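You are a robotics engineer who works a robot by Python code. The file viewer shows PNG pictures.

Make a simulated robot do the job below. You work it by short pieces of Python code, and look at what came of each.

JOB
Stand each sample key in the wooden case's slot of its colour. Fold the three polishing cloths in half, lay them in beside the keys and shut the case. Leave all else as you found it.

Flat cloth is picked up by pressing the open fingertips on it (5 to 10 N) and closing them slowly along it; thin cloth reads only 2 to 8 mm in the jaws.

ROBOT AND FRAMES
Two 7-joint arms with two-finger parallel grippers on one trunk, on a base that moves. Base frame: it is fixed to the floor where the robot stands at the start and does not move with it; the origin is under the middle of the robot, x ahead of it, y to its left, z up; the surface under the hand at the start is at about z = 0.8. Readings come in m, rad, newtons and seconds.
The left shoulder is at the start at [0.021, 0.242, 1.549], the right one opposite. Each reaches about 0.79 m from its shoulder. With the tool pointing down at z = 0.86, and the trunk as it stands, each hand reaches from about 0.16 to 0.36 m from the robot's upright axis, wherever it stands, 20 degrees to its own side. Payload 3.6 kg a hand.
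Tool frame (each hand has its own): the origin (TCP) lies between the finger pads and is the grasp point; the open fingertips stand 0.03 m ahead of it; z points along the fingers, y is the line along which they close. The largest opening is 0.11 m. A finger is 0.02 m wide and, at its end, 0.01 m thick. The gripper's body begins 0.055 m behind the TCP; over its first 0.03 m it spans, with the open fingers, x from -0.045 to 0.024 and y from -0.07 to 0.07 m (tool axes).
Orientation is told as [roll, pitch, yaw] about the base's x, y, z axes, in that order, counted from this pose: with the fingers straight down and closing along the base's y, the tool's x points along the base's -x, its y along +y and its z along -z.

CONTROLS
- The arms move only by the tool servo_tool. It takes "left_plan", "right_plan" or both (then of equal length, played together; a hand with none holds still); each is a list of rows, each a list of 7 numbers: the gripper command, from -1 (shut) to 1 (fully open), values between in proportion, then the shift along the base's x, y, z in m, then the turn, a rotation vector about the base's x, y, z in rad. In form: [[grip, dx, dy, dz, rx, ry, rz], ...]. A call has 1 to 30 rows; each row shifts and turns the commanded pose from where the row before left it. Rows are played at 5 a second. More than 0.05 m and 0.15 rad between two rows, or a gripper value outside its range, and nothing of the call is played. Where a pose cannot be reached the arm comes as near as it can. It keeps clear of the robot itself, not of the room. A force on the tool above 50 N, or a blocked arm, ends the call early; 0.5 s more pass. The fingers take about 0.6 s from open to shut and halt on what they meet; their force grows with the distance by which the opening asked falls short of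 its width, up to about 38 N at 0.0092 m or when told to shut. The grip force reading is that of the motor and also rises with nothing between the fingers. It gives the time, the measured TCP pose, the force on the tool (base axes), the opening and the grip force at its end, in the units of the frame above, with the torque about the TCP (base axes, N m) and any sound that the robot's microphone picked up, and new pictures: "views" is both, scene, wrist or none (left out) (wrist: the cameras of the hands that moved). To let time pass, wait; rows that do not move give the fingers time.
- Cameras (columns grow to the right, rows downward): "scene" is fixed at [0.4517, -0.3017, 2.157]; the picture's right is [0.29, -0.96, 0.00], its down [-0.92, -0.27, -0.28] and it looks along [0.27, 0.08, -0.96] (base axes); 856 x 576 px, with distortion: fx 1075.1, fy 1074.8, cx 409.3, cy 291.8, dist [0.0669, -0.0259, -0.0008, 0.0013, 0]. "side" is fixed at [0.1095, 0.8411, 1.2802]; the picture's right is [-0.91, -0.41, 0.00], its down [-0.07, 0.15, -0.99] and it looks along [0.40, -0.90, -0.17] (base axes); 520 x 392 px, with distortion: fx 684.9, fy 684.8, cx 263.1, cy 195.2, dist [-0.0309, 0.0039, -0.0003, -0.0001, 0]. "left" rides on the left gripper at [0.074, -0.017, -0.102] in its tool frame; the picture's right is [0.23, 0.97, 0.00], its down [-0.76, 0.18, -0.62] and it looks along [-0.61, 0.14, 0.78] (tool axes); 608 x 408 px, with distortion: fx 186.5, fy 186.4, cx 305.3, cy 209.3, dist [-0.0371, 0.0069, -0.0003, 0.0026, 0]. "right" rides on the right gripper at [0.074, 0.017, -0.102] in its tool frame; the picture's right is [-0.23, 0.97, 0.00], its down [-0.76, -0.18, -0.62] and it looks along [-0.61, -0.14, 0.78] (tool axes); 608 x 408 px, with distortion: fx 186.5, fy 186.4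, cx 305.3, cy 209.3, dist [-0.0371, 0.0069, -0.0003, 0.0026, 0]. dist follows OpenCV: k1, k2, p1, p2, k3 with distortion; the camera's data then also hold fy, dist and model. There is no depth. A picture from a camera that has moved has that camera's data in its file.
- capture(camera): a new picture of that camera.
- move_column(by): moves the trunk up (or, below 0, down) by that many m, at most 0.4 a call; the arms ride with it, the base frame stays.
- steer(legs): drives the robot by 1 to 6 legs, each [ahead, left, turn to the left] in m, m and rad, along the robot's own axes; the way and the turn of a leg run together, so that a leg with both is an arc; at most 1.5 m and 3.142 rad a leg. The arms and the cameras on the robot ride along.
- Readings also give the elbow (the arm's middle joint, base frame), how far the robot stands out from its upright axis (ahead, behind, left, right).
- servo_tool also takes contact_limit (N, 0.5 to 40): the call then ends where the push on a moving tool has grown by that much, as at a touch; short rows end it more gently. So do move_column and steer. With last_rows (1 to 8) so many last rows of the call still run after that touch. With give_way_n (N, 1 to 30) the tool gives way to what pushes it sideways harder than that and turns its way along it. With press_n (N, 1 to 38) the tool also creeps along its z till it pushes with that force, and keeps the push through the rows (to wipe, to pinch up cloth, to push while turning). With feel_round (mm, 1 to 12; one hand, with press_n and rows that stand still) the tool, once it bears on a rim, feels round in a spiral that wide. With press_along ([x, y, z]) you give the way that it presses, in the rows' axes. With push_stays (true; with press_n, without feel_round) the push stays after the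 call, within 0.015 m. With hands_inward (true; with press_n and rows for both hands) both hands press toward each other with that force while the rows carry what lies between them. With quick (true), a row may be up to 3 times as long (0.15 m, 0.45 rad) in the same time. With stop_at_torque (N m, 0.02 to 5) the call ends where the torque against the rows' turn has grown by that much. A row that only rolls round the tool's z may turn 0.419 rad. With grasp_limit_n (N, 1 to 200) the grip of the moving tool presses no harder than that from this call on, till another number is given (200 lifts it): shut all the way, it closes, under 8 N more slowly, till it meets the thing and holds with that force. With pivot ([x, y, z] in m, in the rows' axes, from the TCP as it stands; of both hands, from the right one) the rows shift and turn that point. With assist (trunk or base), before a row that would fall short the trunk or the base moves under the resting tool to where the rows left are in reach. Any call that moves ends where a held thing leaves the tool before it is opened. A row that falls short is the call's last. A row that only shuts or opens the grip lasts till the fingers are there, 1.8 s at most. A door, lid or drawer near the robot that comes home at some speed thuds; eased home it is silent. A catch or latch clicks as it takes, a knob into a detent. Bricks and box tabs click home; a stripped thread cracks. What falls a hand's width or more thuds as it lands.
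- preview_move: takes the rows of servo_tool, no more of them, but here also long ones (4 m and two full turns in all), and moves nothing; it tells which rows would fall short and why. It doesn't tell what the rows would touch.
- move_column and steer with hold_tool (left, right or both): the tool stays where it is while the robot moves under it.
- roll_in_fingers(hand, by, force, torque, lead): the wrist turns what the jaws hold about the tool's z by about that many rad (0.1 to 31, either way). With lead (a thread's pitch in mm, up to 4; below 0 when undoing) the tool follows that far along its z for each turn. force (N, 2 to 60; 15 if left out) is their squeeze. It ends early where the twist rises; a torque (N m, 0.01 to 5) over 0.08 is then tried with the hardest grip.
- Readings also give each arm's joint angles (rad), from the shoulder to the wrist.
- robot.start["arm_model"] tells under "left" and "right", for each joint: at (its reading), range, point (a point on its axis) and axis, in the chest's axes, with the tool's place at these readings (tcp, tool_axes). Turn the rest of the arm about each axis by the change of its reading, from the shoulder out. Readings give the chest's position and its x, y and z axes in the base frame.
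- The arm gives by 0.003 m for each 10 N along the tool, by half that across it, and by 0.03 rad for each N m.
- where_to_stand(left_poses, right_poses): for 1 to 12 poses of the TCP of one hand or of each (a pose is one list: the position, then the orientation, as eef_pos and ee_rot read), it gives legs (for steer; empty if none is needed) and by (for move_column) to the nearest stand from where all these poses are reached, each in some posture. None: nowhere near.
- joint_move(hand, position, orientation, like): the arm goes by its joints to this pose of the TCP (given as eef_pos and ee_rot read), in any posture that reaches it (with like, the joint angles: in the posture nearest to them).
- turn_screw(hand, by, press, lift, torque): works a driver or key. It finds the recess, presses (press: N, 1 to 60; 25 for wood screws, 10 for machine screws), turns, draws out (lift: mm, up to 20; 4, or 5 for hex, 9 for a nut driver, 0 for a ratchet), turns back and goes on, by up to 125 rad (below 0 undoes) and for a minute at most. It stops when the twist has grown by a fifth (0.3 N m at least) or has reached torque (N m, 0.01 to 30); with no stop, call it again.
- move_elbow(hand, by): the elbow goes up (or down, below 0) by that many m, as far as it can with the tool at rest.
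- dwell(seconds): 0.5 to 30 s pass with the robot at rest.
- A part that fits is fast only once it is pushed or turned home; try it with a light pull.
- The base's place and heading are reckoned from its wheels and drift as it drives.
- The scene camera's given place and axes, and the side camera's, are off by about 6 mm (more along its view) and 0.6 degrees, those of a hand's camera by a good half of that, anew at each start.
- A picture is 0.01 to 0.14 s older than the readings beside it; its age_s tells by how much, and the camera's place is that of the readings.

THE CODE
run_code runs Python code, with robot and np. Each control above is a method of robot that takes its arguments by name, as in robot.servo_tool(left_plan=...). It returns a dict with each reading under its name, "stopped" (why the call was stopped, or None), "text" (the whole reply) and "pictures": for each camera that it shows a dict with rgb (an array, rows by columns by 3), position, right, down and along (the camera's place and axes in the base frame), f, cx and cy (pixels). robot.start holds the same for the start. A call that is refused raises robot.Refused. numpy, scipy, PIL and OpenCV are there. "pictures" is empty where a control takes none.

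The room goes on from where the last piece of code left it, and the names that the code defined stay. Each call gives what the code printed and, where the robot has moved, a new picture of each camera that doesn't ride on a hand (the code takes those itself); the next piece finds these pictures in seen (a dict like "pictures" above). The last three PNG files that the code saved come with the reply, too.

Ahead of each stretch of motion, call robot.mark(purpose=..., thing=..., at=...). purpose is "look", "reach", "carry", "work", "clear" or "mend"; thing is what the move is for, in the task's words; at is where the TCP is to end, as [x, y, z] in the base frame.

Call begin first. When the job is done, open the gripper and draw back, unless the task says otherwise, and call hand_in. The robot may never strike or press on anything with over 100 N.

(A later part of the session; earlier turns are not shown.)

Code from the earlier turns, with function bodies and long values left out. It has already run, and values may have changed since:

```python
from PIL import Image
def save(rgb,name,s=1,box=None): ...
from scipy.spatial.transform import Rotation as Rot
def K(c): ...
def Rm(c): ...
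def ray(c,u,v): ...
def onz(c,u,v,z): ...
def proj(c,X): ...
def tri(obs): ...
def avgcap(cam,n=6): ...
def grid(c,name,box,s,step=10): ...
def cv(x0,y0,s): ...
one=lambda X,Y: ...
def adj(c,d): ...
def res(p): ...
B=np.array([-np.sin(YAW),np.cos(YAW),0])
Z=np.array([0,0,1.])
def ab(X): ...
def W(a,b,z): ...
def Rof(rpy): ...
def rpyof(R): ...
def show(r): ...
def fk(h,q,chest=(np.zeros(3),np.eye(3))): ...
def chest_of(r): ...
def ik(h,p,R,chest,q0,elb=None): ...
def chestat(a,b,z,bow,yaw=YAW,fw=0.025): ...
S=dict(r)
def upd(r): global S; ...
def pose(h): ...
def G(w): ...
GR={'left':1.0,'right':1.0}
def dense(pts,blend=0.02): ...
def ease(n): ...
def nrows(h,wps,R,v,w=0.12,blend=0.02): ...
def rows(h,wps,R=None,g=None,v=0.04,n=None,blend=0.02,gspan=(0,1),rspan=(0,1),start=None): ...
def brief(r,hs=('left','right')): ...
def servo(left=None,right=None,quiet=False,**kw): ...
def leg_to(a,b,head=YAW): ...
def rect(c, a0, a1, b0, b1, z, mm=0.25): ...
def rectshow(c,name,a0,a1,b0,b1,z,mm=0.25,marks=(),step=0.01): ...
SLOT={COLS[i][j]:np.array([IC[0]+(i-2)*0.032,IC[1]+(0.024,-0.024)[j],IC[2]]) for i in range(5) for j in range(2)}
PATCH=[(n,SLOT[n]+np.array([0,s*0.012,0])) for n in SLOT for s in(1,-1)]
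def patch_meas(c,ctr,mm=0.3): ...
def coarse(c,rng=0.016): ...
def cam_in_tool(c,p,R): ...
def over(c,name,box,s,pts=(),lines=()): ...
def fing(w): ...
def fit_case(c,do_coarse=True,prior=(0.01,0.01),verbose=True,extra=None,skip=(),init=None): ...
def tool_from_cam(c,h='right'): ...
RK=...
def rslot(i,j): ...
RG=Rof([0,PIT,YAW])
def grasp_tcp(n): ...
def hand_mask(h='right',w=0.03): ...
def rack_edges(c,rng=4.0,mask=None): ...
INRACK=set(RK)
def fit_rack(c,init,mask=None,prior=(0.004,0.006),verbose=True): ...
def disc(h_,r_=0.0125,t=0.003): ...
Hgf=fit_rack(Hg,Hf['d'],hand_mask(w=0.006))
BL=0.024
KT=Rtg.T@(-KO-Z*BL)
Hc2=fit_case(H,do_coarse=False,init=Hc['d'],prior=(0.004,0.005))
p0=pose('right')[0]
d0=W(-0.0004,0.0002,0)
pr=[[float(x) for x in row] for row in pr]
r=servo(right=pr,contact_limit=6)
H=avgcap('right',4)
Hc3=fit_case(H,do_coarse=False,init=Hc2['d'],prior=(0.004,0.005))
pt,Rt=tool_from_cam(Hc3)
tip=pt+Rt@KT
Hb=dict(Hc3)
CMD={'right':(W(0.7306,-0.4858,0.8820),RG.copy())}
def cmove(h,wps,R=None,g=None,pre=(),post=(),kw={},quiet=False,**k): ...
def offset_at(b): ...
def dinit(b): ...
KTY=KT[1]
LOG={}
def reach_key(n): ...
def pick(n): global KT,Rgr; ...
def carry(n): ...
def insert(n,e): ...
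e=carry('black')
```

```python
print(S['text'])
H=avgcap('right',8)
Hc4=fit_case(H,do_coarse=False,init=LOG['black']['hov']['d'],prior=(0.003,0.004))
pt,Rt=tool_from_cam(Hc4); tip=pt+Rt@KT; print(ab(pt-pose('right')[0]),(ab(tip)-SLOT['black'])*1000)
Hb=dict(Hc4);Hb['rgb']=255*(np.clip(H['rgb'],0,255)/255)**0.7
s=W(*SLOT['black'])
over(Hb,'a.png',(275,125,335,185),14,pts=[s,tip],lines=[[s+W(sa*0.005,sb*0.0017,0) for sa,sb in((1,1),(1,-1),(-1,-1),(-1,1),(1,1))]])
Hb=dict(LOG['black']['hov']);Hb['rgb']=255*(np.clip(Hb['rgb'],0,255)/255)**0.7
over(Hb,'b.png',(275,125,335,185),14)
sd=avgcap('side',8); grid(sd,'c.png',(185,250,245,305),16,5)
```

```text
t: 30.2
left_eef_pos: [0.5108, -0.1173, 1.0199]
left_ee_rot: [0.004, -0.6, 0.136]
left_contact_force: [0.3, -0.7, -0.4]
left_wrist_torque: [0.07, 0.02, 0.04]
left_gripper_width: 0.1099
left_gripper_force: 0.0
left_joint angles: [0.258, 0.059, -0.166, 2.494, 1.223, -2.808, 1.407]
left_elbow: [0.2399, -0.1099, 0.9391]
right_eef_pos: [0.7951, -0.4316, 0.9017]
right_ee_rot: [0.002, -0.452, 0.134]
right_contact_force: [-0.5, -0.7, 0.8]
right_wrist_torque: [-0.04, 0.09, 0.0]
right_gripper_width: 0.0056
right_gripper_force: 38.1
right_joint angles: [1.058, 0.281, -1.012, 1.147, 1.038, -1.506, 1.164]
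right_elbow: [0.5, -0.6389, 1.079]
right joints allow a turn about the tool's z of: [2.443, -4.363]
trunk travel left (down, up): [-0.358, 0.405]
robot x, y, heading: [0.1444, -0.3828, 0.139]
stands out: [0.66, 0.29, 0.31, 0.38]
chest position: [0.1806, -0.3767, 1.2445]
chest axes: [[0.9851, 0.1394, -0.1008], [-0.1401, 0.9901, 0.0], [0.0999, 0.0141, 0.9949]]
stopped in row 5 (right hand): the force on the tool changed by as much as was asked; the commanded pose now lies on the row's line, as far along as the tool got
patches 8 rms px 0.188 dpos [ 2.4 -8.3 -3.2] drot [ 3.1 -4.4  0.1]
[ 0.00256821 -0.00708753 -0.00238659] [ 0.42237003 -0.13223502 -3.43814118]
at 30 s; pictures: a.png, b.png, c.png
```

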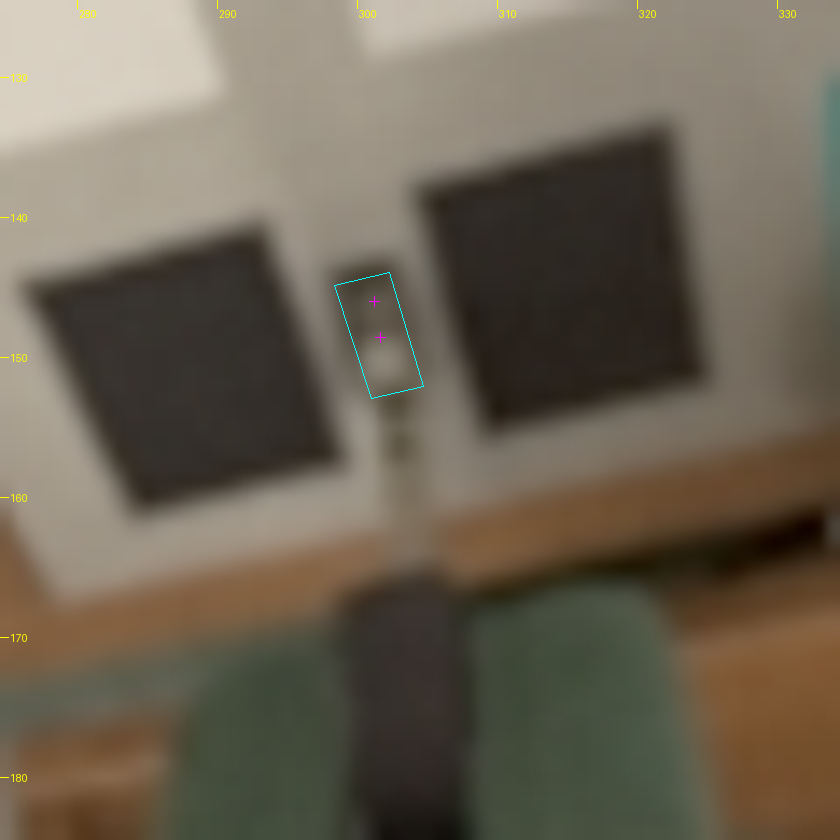

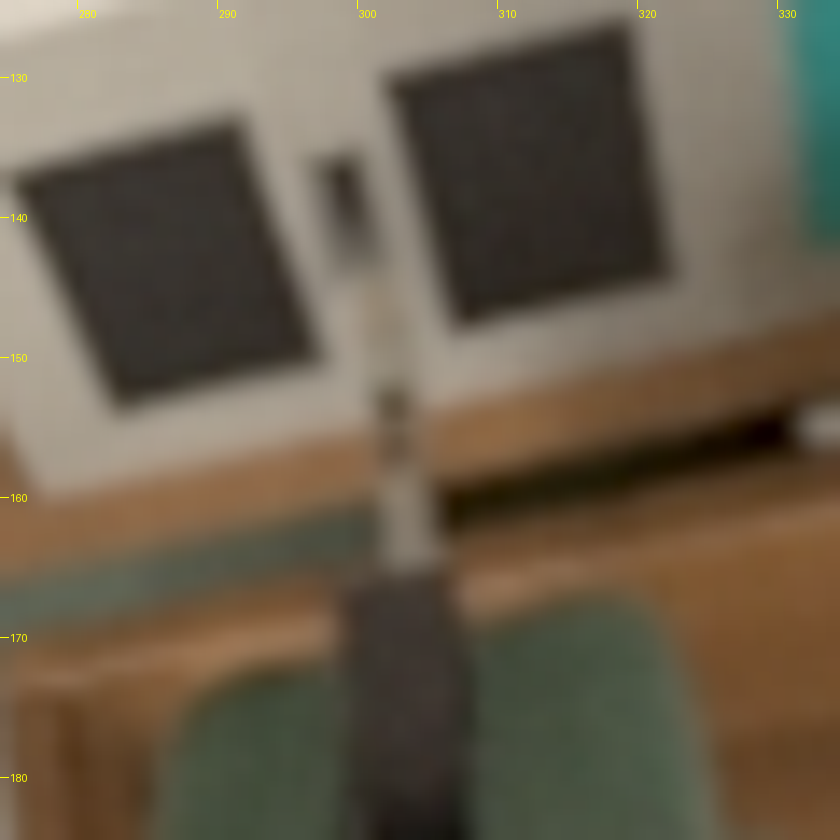

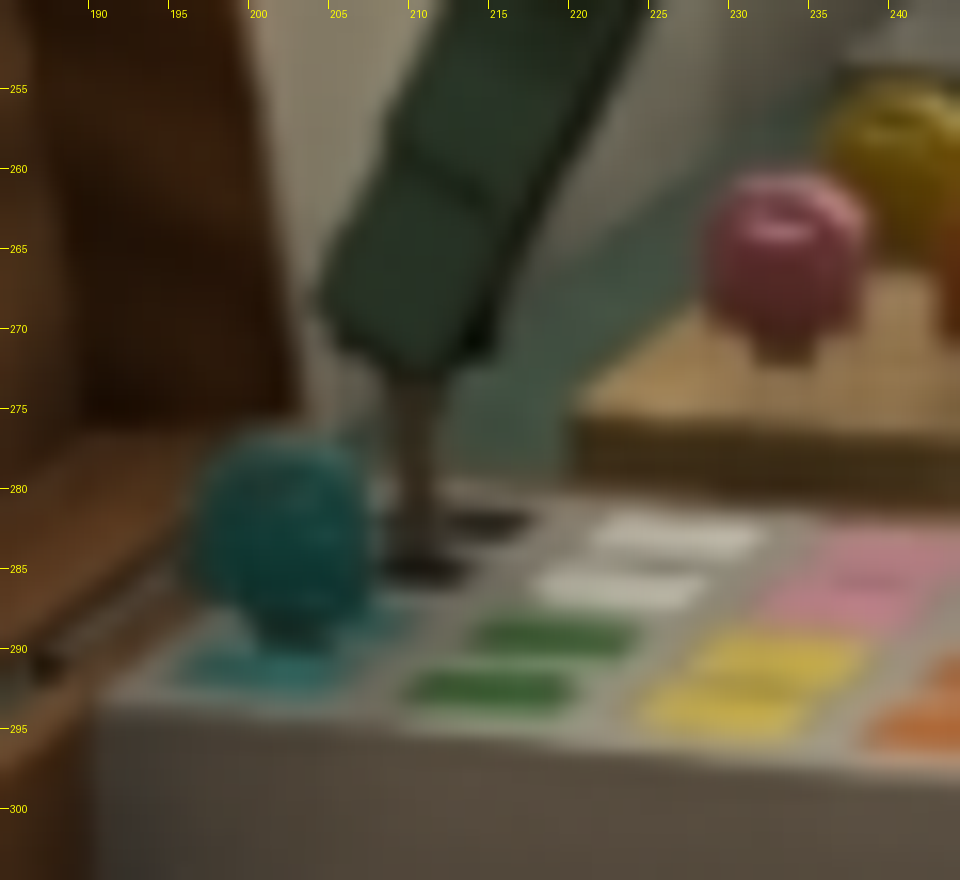

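```python
def push(n,d0,depth,lim=8,first=0.001):
    p=CMD['right'][0]; m0=pose('right')[0]
    rest=depth+0.0005-0.005-first; k=int(np.ceil(rest/0.005))
    steps=[first]+[rest/k]*k+[0.003,0.002,0.002]
    pl=[[-1.,*map(float,(d0 if i==0 else 0*d0)-Z*s_),0,0,0] for i,s_ in enumerate(steps)]
    r=servo(right=pl,contact_limit=lim,quiet=True)
    m=pose('right')[0]; c=p+d0; c[2]=m[2]; CMD['right']=(c,CMD['right'][1])
    short=depth-(m0[2]-m[2])
    print(' insert',n,'t',r['t'],'stopped' if r['stopped'] else 'no stop','short by mm',round(short*1000,1),'F',r['right_contact_force'],'T',r['right_wrist_torque'],'w',r['right_gripper_width'],'track',np.round(ab(m-c)[:2]*1000,1))
    return short
robot.mark(purpose="carry",thing="black sample key",at=list(map(float,pose('right')[0]-Z*0.0205)))
sh=push('black',W(-0.0007,0.0002,0),0.0205,first=0.0005)
```

```text
insert black t 32.1 no stop short by mm -0.3 F [0.4, -3.2, 5.0] T [-0.15, -0.03, -0.02] w 0.0056 track [-0.2 -0. ]
at 32 s; pictures: scene, side
```

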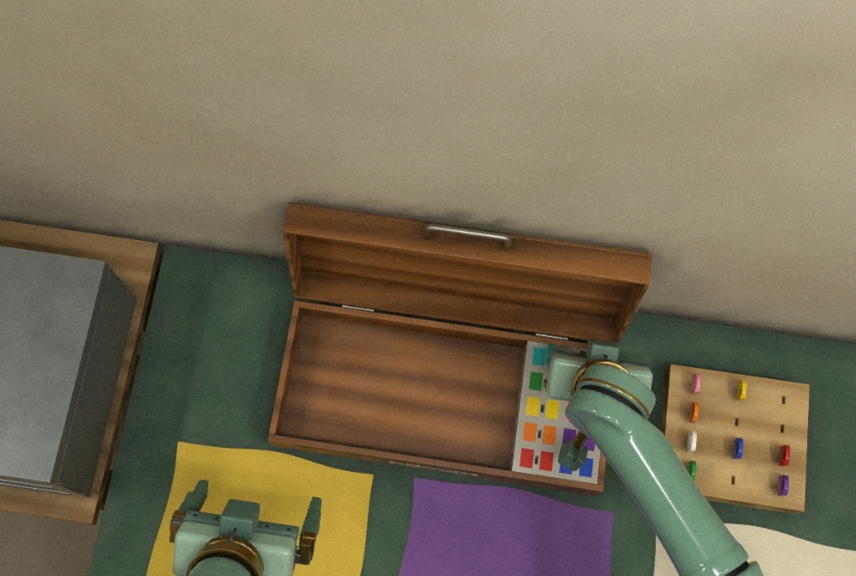

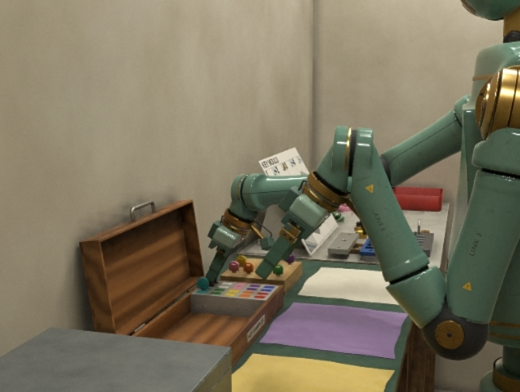

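```python
c=CMD['right'][0].copy(); c[2]=0.9017-0.023; CMD['right']=(c,CMD['right'][1])
AIM=np.array([-0.0003,-0.0004]); TFIN=np.array([0.0002,-0.0004])
def push(n,d0,depth,lim=8,first=0.002):
    p=CMD['right'][0]; m0=pose('right')[0]
    tot=depth+0.0012-(m0[2]-p[2])
    rest=tot-first-0.004; k=int(np.ceil(rest/0.005))
    steps=[first]+[rest/k]*k+[0.0025,0.0015]
    pl=[[-1.,*map(float,(d0 if i==0 else 0*d0)-Z*s_),0,0,0] for i,s_ in enumerate(steps)]
    r=servo(right=pl,contact_limit=lim,quiet=True)
    m=pose('right')[0]; c=p+d0; c[2]=m[2] if r['stopped'] else p[2]-tot; CMD['right']=(c,CMD['right'][1])
    short=depth-(m0[2]-m[2])
    print(' insert',n,'t',r['t'],'stopped' if r['stopped'] else 'no stop','short by mm',round(short*1000,1),'F',r['right_contact_force'],'T',r['right_wrist_torque'],'w',r['right_gripper_width'],'track',np.round(ab(m-c)[:2]*1000,1))
    return short
def insert(n,e):
    t=ab(pose('right')[0]-CMD['right'][0])[:2]
    d=AIM-(e[:2]-t+TFIN); print(' corr',np.round(d*1000,1))
    sh=push(n,W(d[0],d[1],0),e[2]+BL)
    assert abs(sh)<0.0022,'not seated'
def pick(n):
    global KT
    g_=grasp_tcp(n)+B*BOFF.get(n,0.0); tgt=g_-offset_at(g_@B)
    p=CMD['right'][0]
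    up=p+W(-0.008,0,0.048); ov=tgt+W(-0.012,0,0); ov[2]=up[2]-0.004
    near=tgt+W(-0.002,0,0.010)
    robot.mark(purpose="reach",thing=n+" sample key",at=list(map(float,tgt)))
    g=G(0.028); st=(tgt-near)
    r=cmove('right',[up,ov,near],pre=[[g,0,0,0,0,0,0]],v=0.03,blend=[0.014,0.016],post=[[g,*map(float,st*0.7),0,0,0],[g,*map(float,st*0.3),0,0,0],[-1,0,0,0,0,0,0]],quiet=True)
    print(n,'t',r['t'],r['stopped'],'F',r['right_contact_force'],'w',r['right_gripper_width'],' track',np.round(ab(pose('right')[0]-CMD['right'][0])*1000,1),[(k,r[k]) for k in r if k not in robot.start and 'joints allow' not in k])
    Hh=avgcap('right',4)
    assert r['stopped'] is None and 0.004<r['right_gripper_width']<0.0075, 'grasp?'
    Hf_=fit_rack(Hh,dinit(g_@B),hand_mask(w=0.006),prior=(0.0015,0.003))
    p_,R_=tool_from_cam(Hf_); print(' off',np.round(ab(p_-pose('right')[0])*1000,1),'grasp err',np.round(ab(p_-g_)*1000,1))
    KT=R_.T@(W(*rslot(*RK[n]))-Z*BL-p_); print(' KT',np.round(KT*1000,1)); KT[1]=KTY
    INRACK.discard(n); LOG[n]={'grasp':Hf_,'KT':KT.copy()}
BOFF={'green':-0.0003}
pick('green'); e=carry('green')
save(LOG['green']['grasp']['rgb'],'g.png',1.5)
```

```text
green t 36.8 None F [0.0, -0.2, 0.5] w 0.0056  track [-0.4 -0.4  0.9] []
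edges [ 4 16  9  6] med px 0.077 dpos [ 3.3 -9.  -4.8] drot [ 7.5 -7.7 -1.6]
 off [ 3.8 -7.9 -4. ] grasp err [ 0.2 -0.5  0.1]
 KT [18.7  0.1 58.7]
t=39.8 stopped=None
 right: ab=[0.6983, -0.4857, 0.9121] rot=[0.005, -0.452, 0.131] F=[-0.2, -0.6, 0.3] w=0.0056 gf=38.0
  right joints allow a turn about the tool's z of: [2.269, -4.538]
 track [ 0.  -0.2  0.3]
patches 13 rms px 0.361 dpos [ 1.6 -8.4 -3.4] drot [ 5.  -6.7 -0.2]
 off [ 2.  -7.  -2.6] tip err [-0.3  0.5  6.3]
at 40 s; pictures: scene, side, hov_green.png, g.png
```

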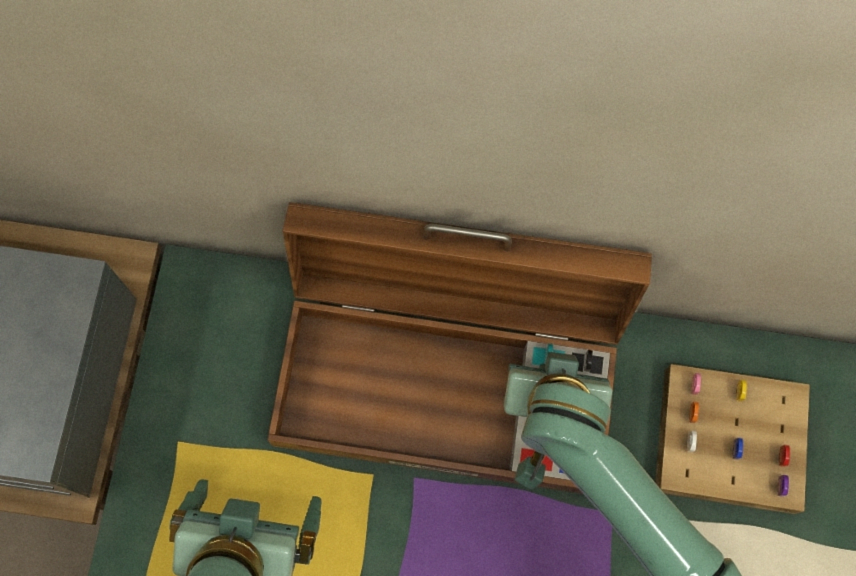

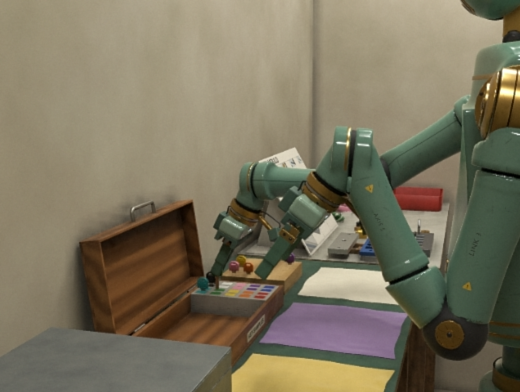

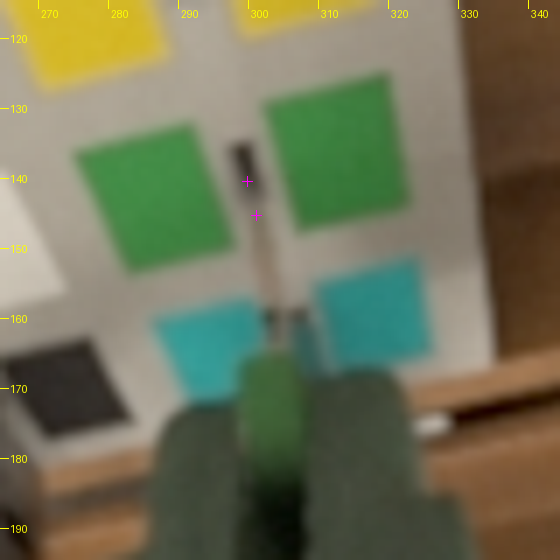

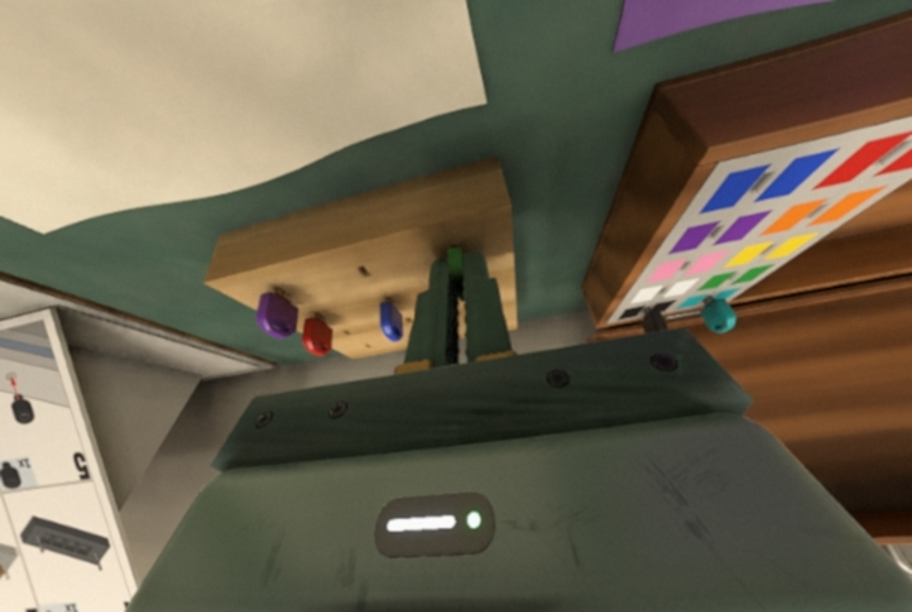

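```python
def measure(n,Hh):
    s=W(*SLOT[n])
    Hc_=fit_case(Hh,do_coarse=False,init=dinit(SLOT[n][1]),prior=(0.002,0.003))
    ms=[patch_meas(Hc_,c_) for nn,c_ in PATCH if nn==n]
    loc=np.mean([m[:2] for m in ms],0); print(' local',np.round(loc*1000,2),[np.round(m[2:4],2).tolist() for m in ms])
    s=s+W(loc[0],loc[1],0)
    p_,R_=tool_from_cam(Hc_); tip=p_+R_@KT; e=ab(tip-s)
    print(' off',np.round(ab(p_-pose('right')[0])*1000,1),'tip err',np.round(e*1000,1))
    LOG[n].update(hov=Hc_,e=e)
    Hb=dict(Hc_);Hb['rgb']=255*(np.clip(Hh['rgb'],0,255)/255)**0.7
    over(Hb,f'hov_{n}.png',(265,115,345,195),7,pts=[s,tip])
    return e
def carry(n):
    s=W(*SLOT[n]); Rn=Rot.from_rotvec(dinit(SLOT[n][1])[3:]).as_matrix()@RG
    hov=s+Z*0.006-Rn@KT-offset_at(SLOT[n][1])+W(-0.0002,-0.0006,0)
    p=CMD['right'][0]; top=p+Z*0.076
    robot.mark(purpose="carry",thing=n+" sample key",at=list(map(float,hov-Z*0.03)))
    r=cmove('right',[top,np.r_[hov[:2],top[2]],hov],v=0.03,blend=[0.022,0.014],quiet=True)
    print(' carry',r['stopped'],'F',r['right_contact_force'],'w',r['right_gripper_width'],'track',np.round(ab(pose('right')[0]-CMD['right'][0])*1000,1),[(k,r[k]) for k in r if k not in robot.start and 'joints allow' not in k])
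    assert r['stopped'] is None and 0.004<r['right_gripper_width']<0.0075, 'lost?'
    e=measure(n,avgcap('right',4))
    assert np.abs(e[:2]).max()<0.002 and 0.004<e[2]<0.009
    return e
e=measure('green',avgcap('right',4))
insert('green',e)
pick('white'); e=carry('white'); insert('white',e)
```

```text
patches 13 rms px 0.364 dpos [ 1.6 -8.3 -3.4] drot [ 4.5 -6.8 -0.4]
 local [0.44 0.42] [[1.03, 0.13], [0.96, 0.08]]
 off [ 2.  -7.  -2.7] tip err [-0.7  0.1  6.2]
 corr [ 0.2 -0.3]
 insert green t 41.9 no stop short by mm -0.2 F [-0.9, -1.0, 1.4] T [-0.06, -0.06, -0.01] w 0.0056 track [-0.  -0.3]
white t 45.7 None F [0.3, -0.9, 0.3] w 0.0056  track [-0.2  0.1  0.2] []
edges [ 7 22 14  7] med px 0.058 dpos [ 3.2 -9.3 -4.5] drot [ 7.3 -7.8 -1.3]
 off [ 3.7 -8.  -3.8] grasp err [ 0.3 -0.2 -0.4]
 KT [18.5 -0.3 58.3]
 carry None F [0.1, 0.1, 0.3] w 0.0056 track [-0.3 -0.7  0.4] []
patches 9 rms px 0.374 dpos [ 0.8 -8.4 -3.7] drot [  5.7 -13.7  -1.1]
 local [-0.25 -0.6 ] [[1.02, 0.14], [1.02, 0.08]]
 off [ 1.8 -7.2 -2.2] tip err [-0.7 -0.3  7. ]
 corr [-0.1 -0.4]
 insert white t 50.8 no stop short by mm 2.6 F [-0.7, 0.8, 7.6] T [0.08, -0.07, 0.03] w 0.0056 track [-0.3 -0.3]
Traceback (most recent call last):
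  File "code26", line 27, in <module>
    pick('white'); e=carry('white'); insert('white',e)
                                     ~~~~~~^^^^^^^^^^^
  File "code25", line 19, in insert
    assert abs(sh)<0.0022,'not seated'
           ^^^^^^^^^^^^^^
AssertionError: not seated
at 51 s; pictures: scene, side, hov_green.png, hov_white.png
```

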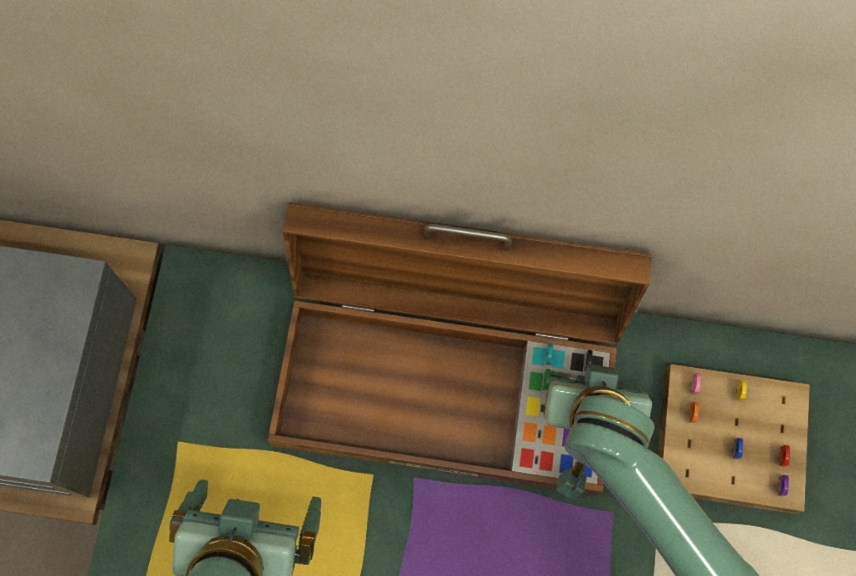

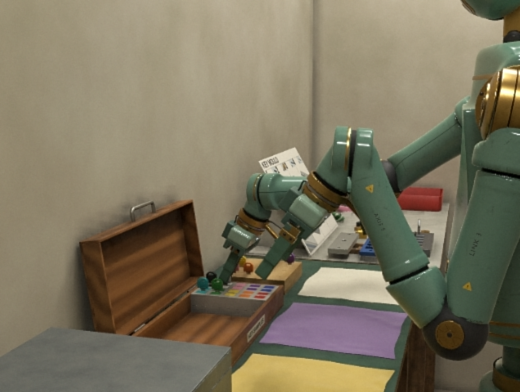

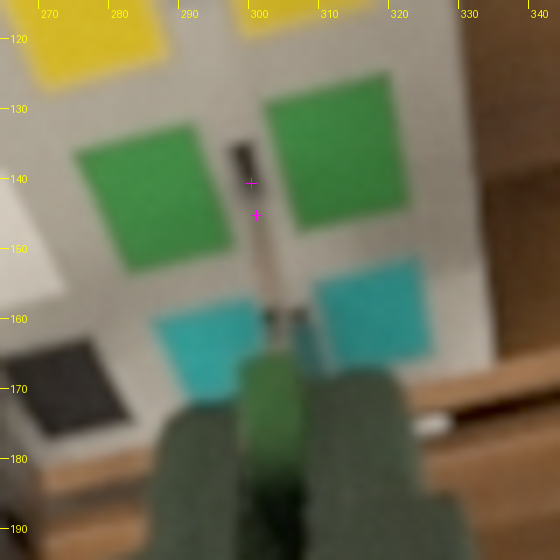

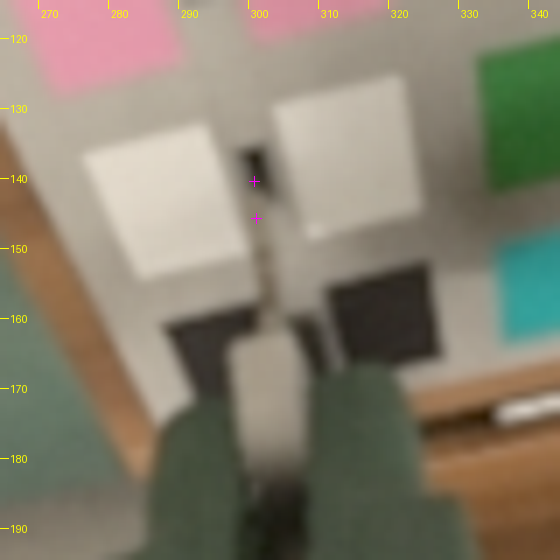

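```python
print(ab(pose('right')[0]),ab(CMD['right'][0]),S['right_ee_rot'])
H=avgcap('right',8)
def gam(c,g=0.7): d=dict(c); d['rgb']=255*(np.clip(c['rgb'],0,255)/255)**g; return d
ims=[]
for c in (LOG['white']['grasp'],LOG['white']['hov'],H,LOG['green']['grasp'],LOG['green']['hov'],Hc3):
    grid(gam(c),'t.png',(280,135,330,205),8); ims.append(np.array(Image.open('t.png')))
Image.fromarray(np.vstack([np.hstack(ims[:3]),np.hstack(ims[3:])])).save('a.png')
sd=avgcap('side',8); grid(gam(sd),'c.png',(190,250,260,305),16,5)
```

```text
[ 0.69740742 -0.53476713  0.8835    ] [ 0.69770149 -0.53447473  0.87972275] [0.004, -0.456, 0.131]
at 51 s; pictures: t.png, a.png, c.png
```

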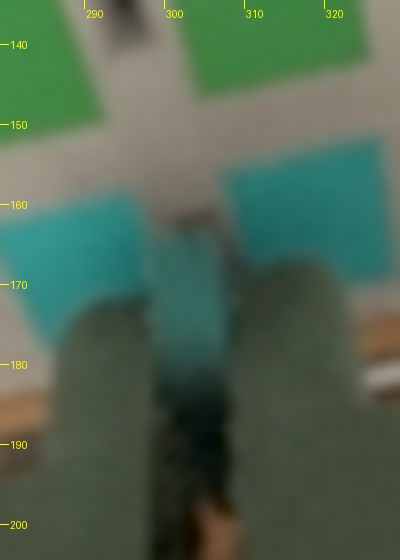

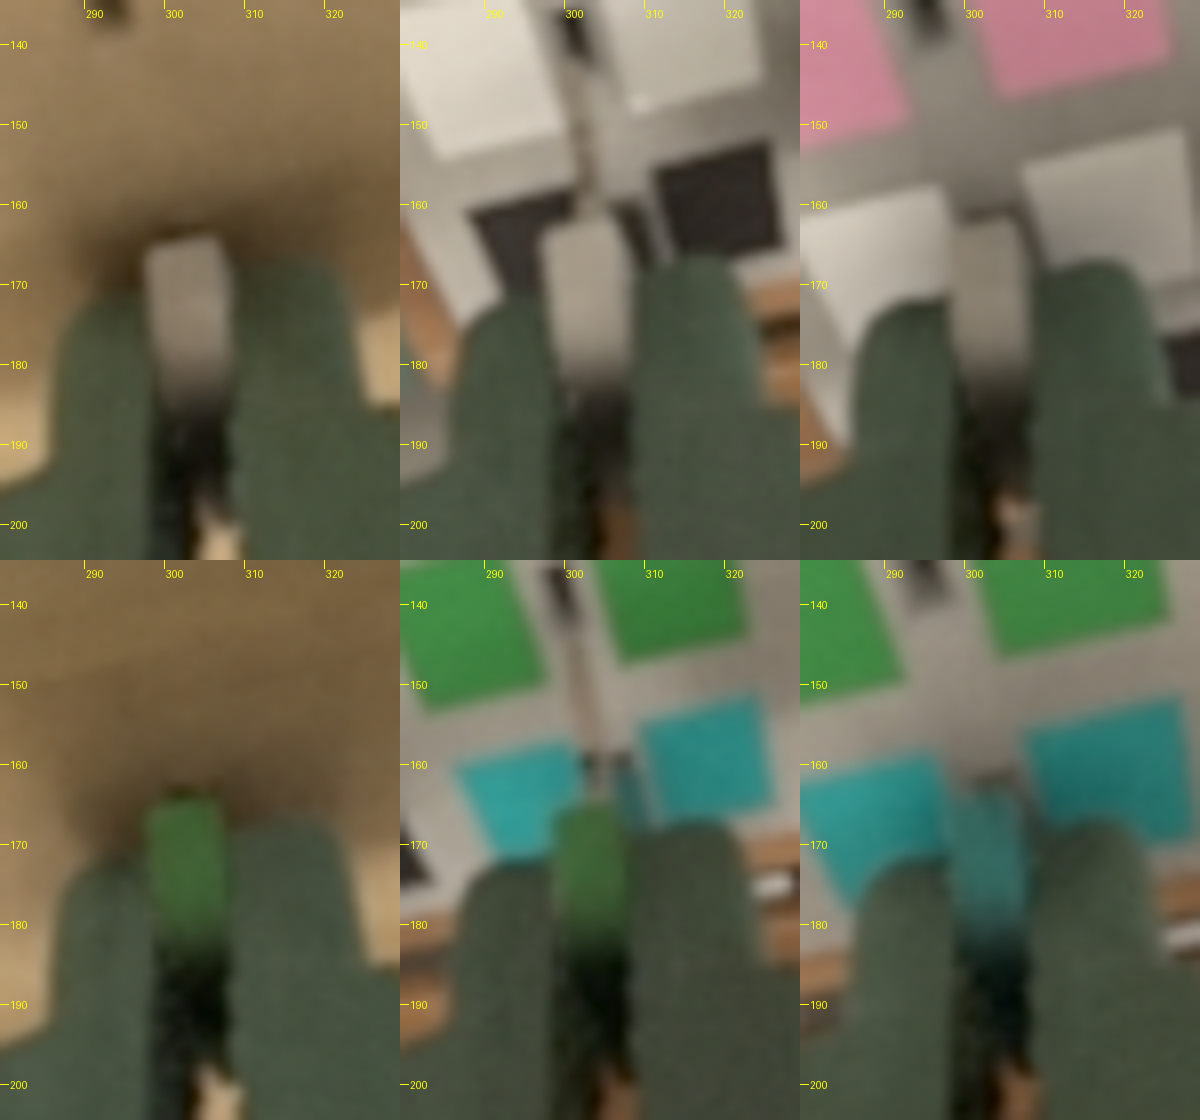

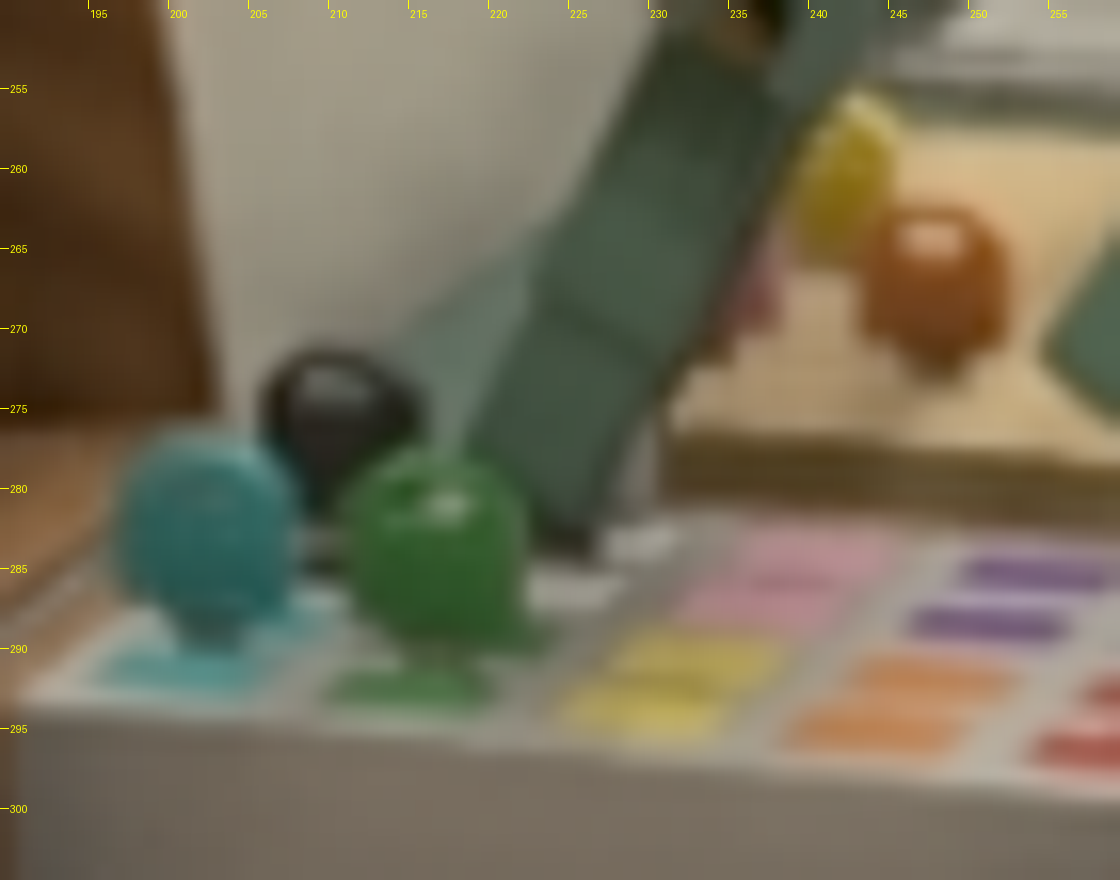

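```python
def insert(n,e):
    t=ab(pose('right')[0]-CMD['right'][0])[:2]
    d=AIM-(e[:2]-t+TFIN); print(' corr',np.round(d*1000,1))
    sh=push(n,W(d[0],d[1],0),e[2]+BL)
    LOG[n]['seat']=avgcap('right',3)
    assert -0.002<sh<0.003,'not seated'
def sheet(ns,name='a.png'):
    rows_=[]
    for n in ns:
        ims=[]
        for k in('grasp','hov','seat'):
            c=LOG.get(n,{}).get(k)
            if c is None: ims.append(np.zeros((490,420,3),np.uint8)); continue
            grid(gam(c),'/tmp/t.png',(275,130,335,200),7); ims.append(np.array(Image.open('/tmp/t.png')))
        rows_.append(np.hstack(ims))
    Image.fromarray(np.vstack(rows_)).save(name)
try:
    for n in('yellow','pink'):
        pick(n); e=carry(n); insert(n,e)
finally: sheet(['yellow','pink'])
```

```text
yellow t 55.1 None F [-0.1, -0.1, 0.3] w 0.0056  track [ 0.5 -0.7  0.6] []
edges [ 8  0 10 10] med px 0.039 dpos [ 3.5 -9.4 -4.2] drot [ 6.9 -8.  -0.8]
 off [ 3.8 -8.1 -3.5] grasp err [ 0.8 -1.   0.5]
 KT [19.3  0.3 58.9]
 carry None F [-0.2, -0.4, 0.2] w 0.0056 track [-0.5  0.5  0.5] []
patches 13 rms px 0.31 dpos [ 1.5 -8.3 -3.4] drot [ 4.8 -6.2 -2. ]
 local [-0.1  -0.01] [[0.95, 0.11], [0.95, 0.11]]
 off [ 2.1 -7.3 -2.6] tip err [-0.9  0.2  6.6]
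 corr [-0.1  0.3]
 insert yellow t 60.5 no stop short by mm -0.2 F [0.7, 0.0, 1.8] T [-0.05, -0.05, -0.01] w 0.0056 track [ 0.  -0.4]
pink t 64.4 None F [0.4, -0.3, 0.2] w 0.0056  track [ 0.4 -0.8  0.6] []
edges [13  0 16  9] med px 0.049 dpos [ 3.1 -9.2 -4.2] drot [ 6.8 -8.  -1.5]
 off [ 3.5 -8.  -3.3] grasp err [ 0.7 -1.   0.5]
 KT [19.2  0.3 58.9]
 carry None F [0.0, 0.2, 0.2] w 0.0056 track [-0.6  0.2  0.1] []
patches 9 rms px 0.206 dpos [ 1.3 -8.1 -3.5] drot [ 3.7 -8.3 -2.3]
 local [-0.33 -0.58] [[1.01, 0.11], [1.0, 0.1]]
 off [ 1.9 -7.1 -2.5] tip err [-1.   0.6  6.4]
 corr [-0.1 -0.4]
 insert pink t 68.8 no stop short by mm 0.1 F [-0.2, 0.3, 2.5] T [0.01, 0.02, 0.01] w 0.0056 track [ 0.4 -0.4]
at 69 s; pictures: scene, side, hov_pink.png, t.png, a.png
```

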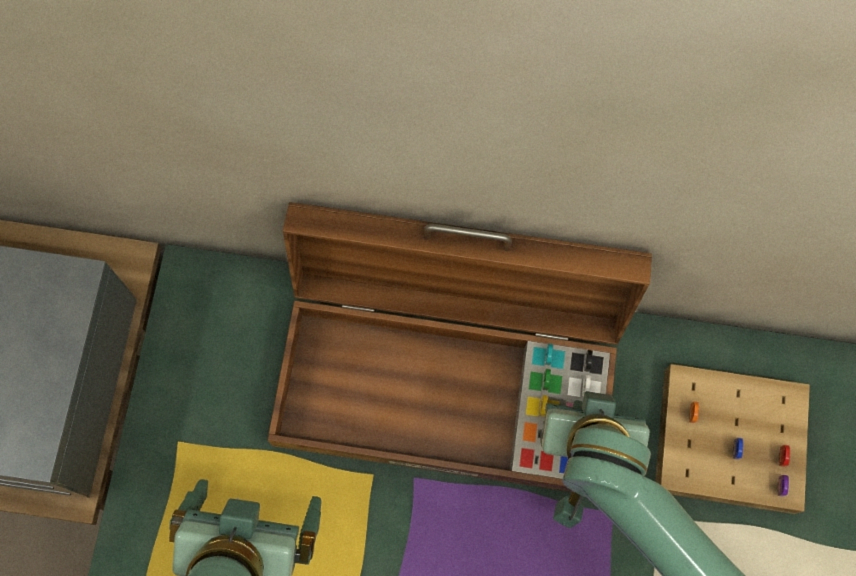

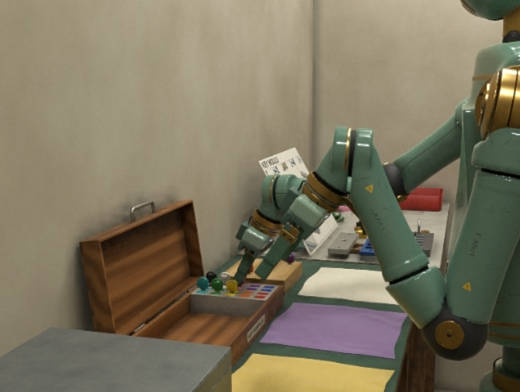

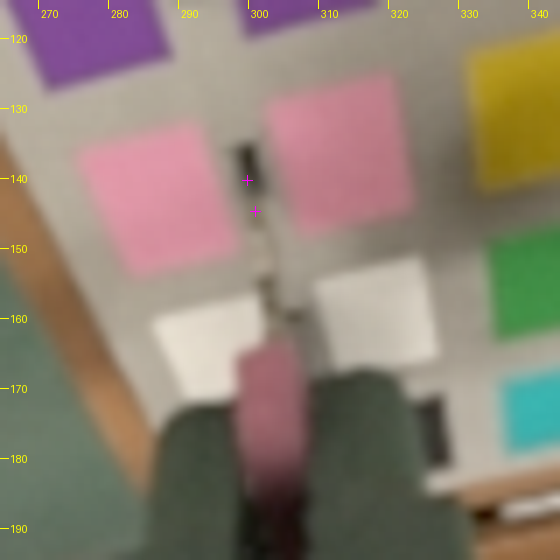

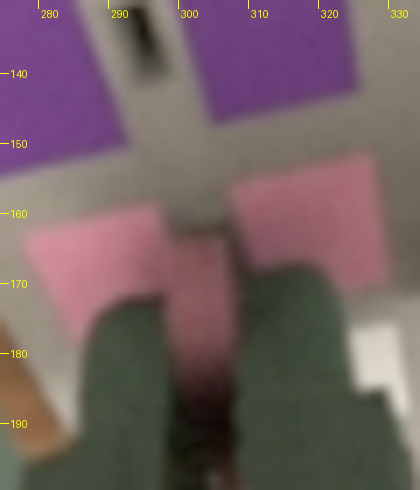

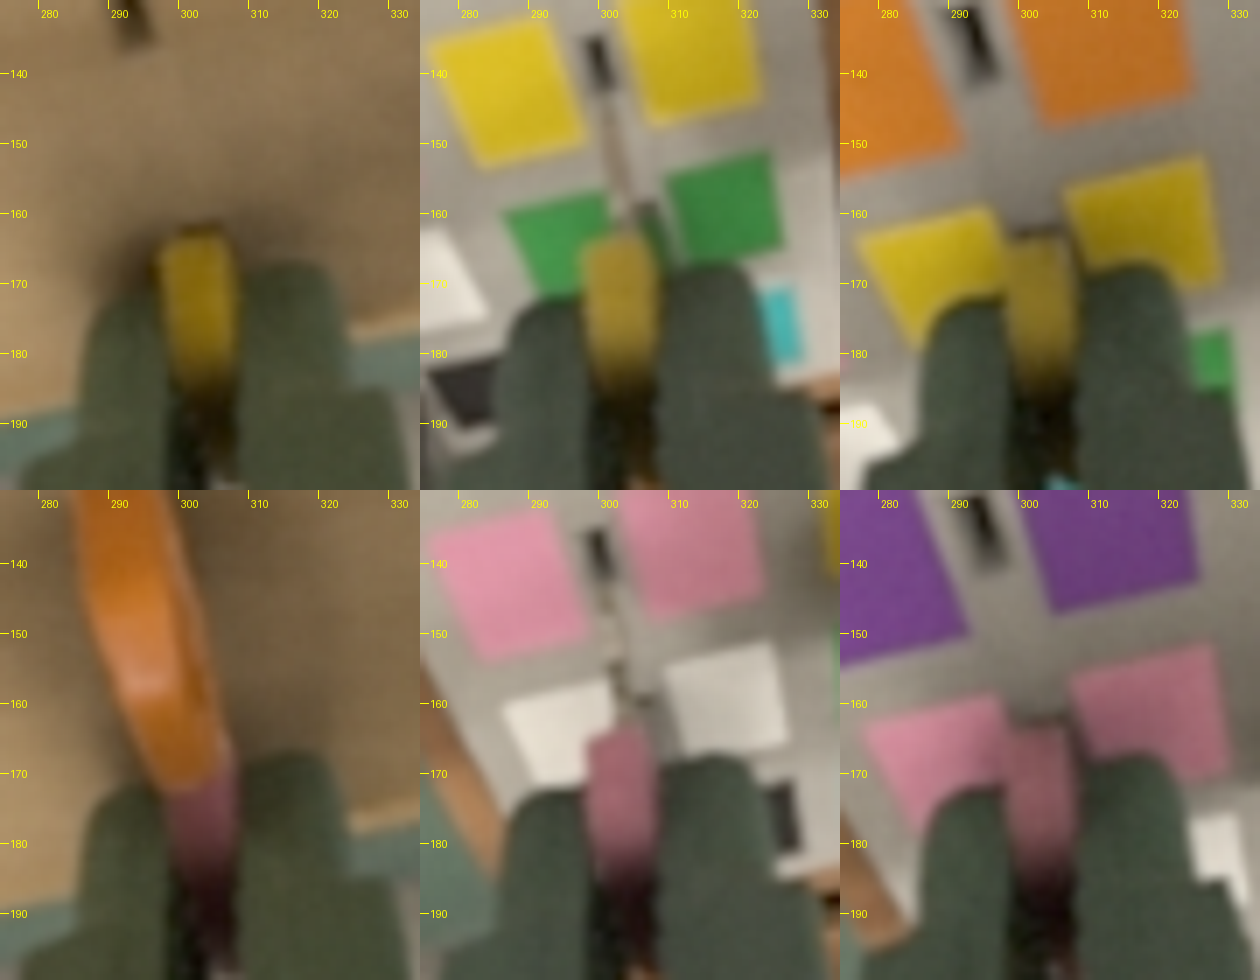

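```python
BOFF.update(orange=0.0,purple=-0.0002,red=-0.0001,blue=-0.0003)
try:
    for n in('orange','purple'):
        pick(n); e=carry(n); insert(n,e)
finally: sheet(['orange','purple'])
```

```text
orange t 72.4 None F [0.5, -0.2, 1.1] w 0.0056  track [-0.1 -0.6 -0. ] []
edges [10 17 19  8] med px 0.064 dpos [ 3.1 -9.3 -4.3] drot [ 7.8 -8.3 -1.6]
 off [ 3.5 -8.  -3.1] grasp err [ 0.1 -0.9  0.1]
 KT [18.7  0.1 58.7]
 carry None F [0.4, -0.1, 0.6] w 0.0056 track [-0.3  0.1  0.7] []
patches 9 rms px 0.204 dpos [ 1.6 -7.8 -3.7] drot [ 3.4 -5.3 -5.2]
 local [-0.   -0.05] [[0.96, 0.11], [0.94, 0.1]]
 off [ 2.  -7.2 -3. ] tip err [-0.8 -0.2  6.3]
 corr [-0.1  0.3]
 insert orange t 78.3 no stop short by mm -0.5 F [0.1, 0.3, 2.1] T [0.02, 0.01, 0.01] w 0.0056 track [-0.1 -0.1]
purple t 82.9 None F [0.0, -0.2, 0.6] w 0.0056  track [-0.  -0.5 -0.2] []
edges [10 14 22  3] med px 0.069 dpos [ 3.3 -9.  -5.2] drot [ 7.  -9.3 -2.2]
 off [ 3.8 -7.6 -4.1] grasp err [ 0.1 -0.1 -0.7]
 KT [18.3 -0.1 58.1]
 carry None F [-0.1, -0.4, 0.5] w 0.0056 track [-0.2  0.2 -0. ] []
patches 6 rms px 0.199 dpos [ 1.1 -7.6 -3.4] drot [ 3.7 -5.4 -7.9]
 local [0.5  0.51] [[1.1, 0.2], [1.03, 0.14]]
 off [ 1.4 -7.4 -2.6] tip err [-2.1 -1.1  6.2]
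Traceback (most recent call last):
  File "code29", line 5, in <module>
    pick(n); e=carry(n); insert(n,e)
               ~~~~~^^^
  File "code26", line 23, in carry
    assert np.abs(e[:2]).max()<0.002 and 0.004<e[2]<0.009
           ^^^^^^^^^^^^^^^^^^^^^^^^^^^^^^^^^^^^^^^^^^^^^^
AssertionError
at 86 s; pictures: scene, side, hov_purple.png, t.png, a.png
```

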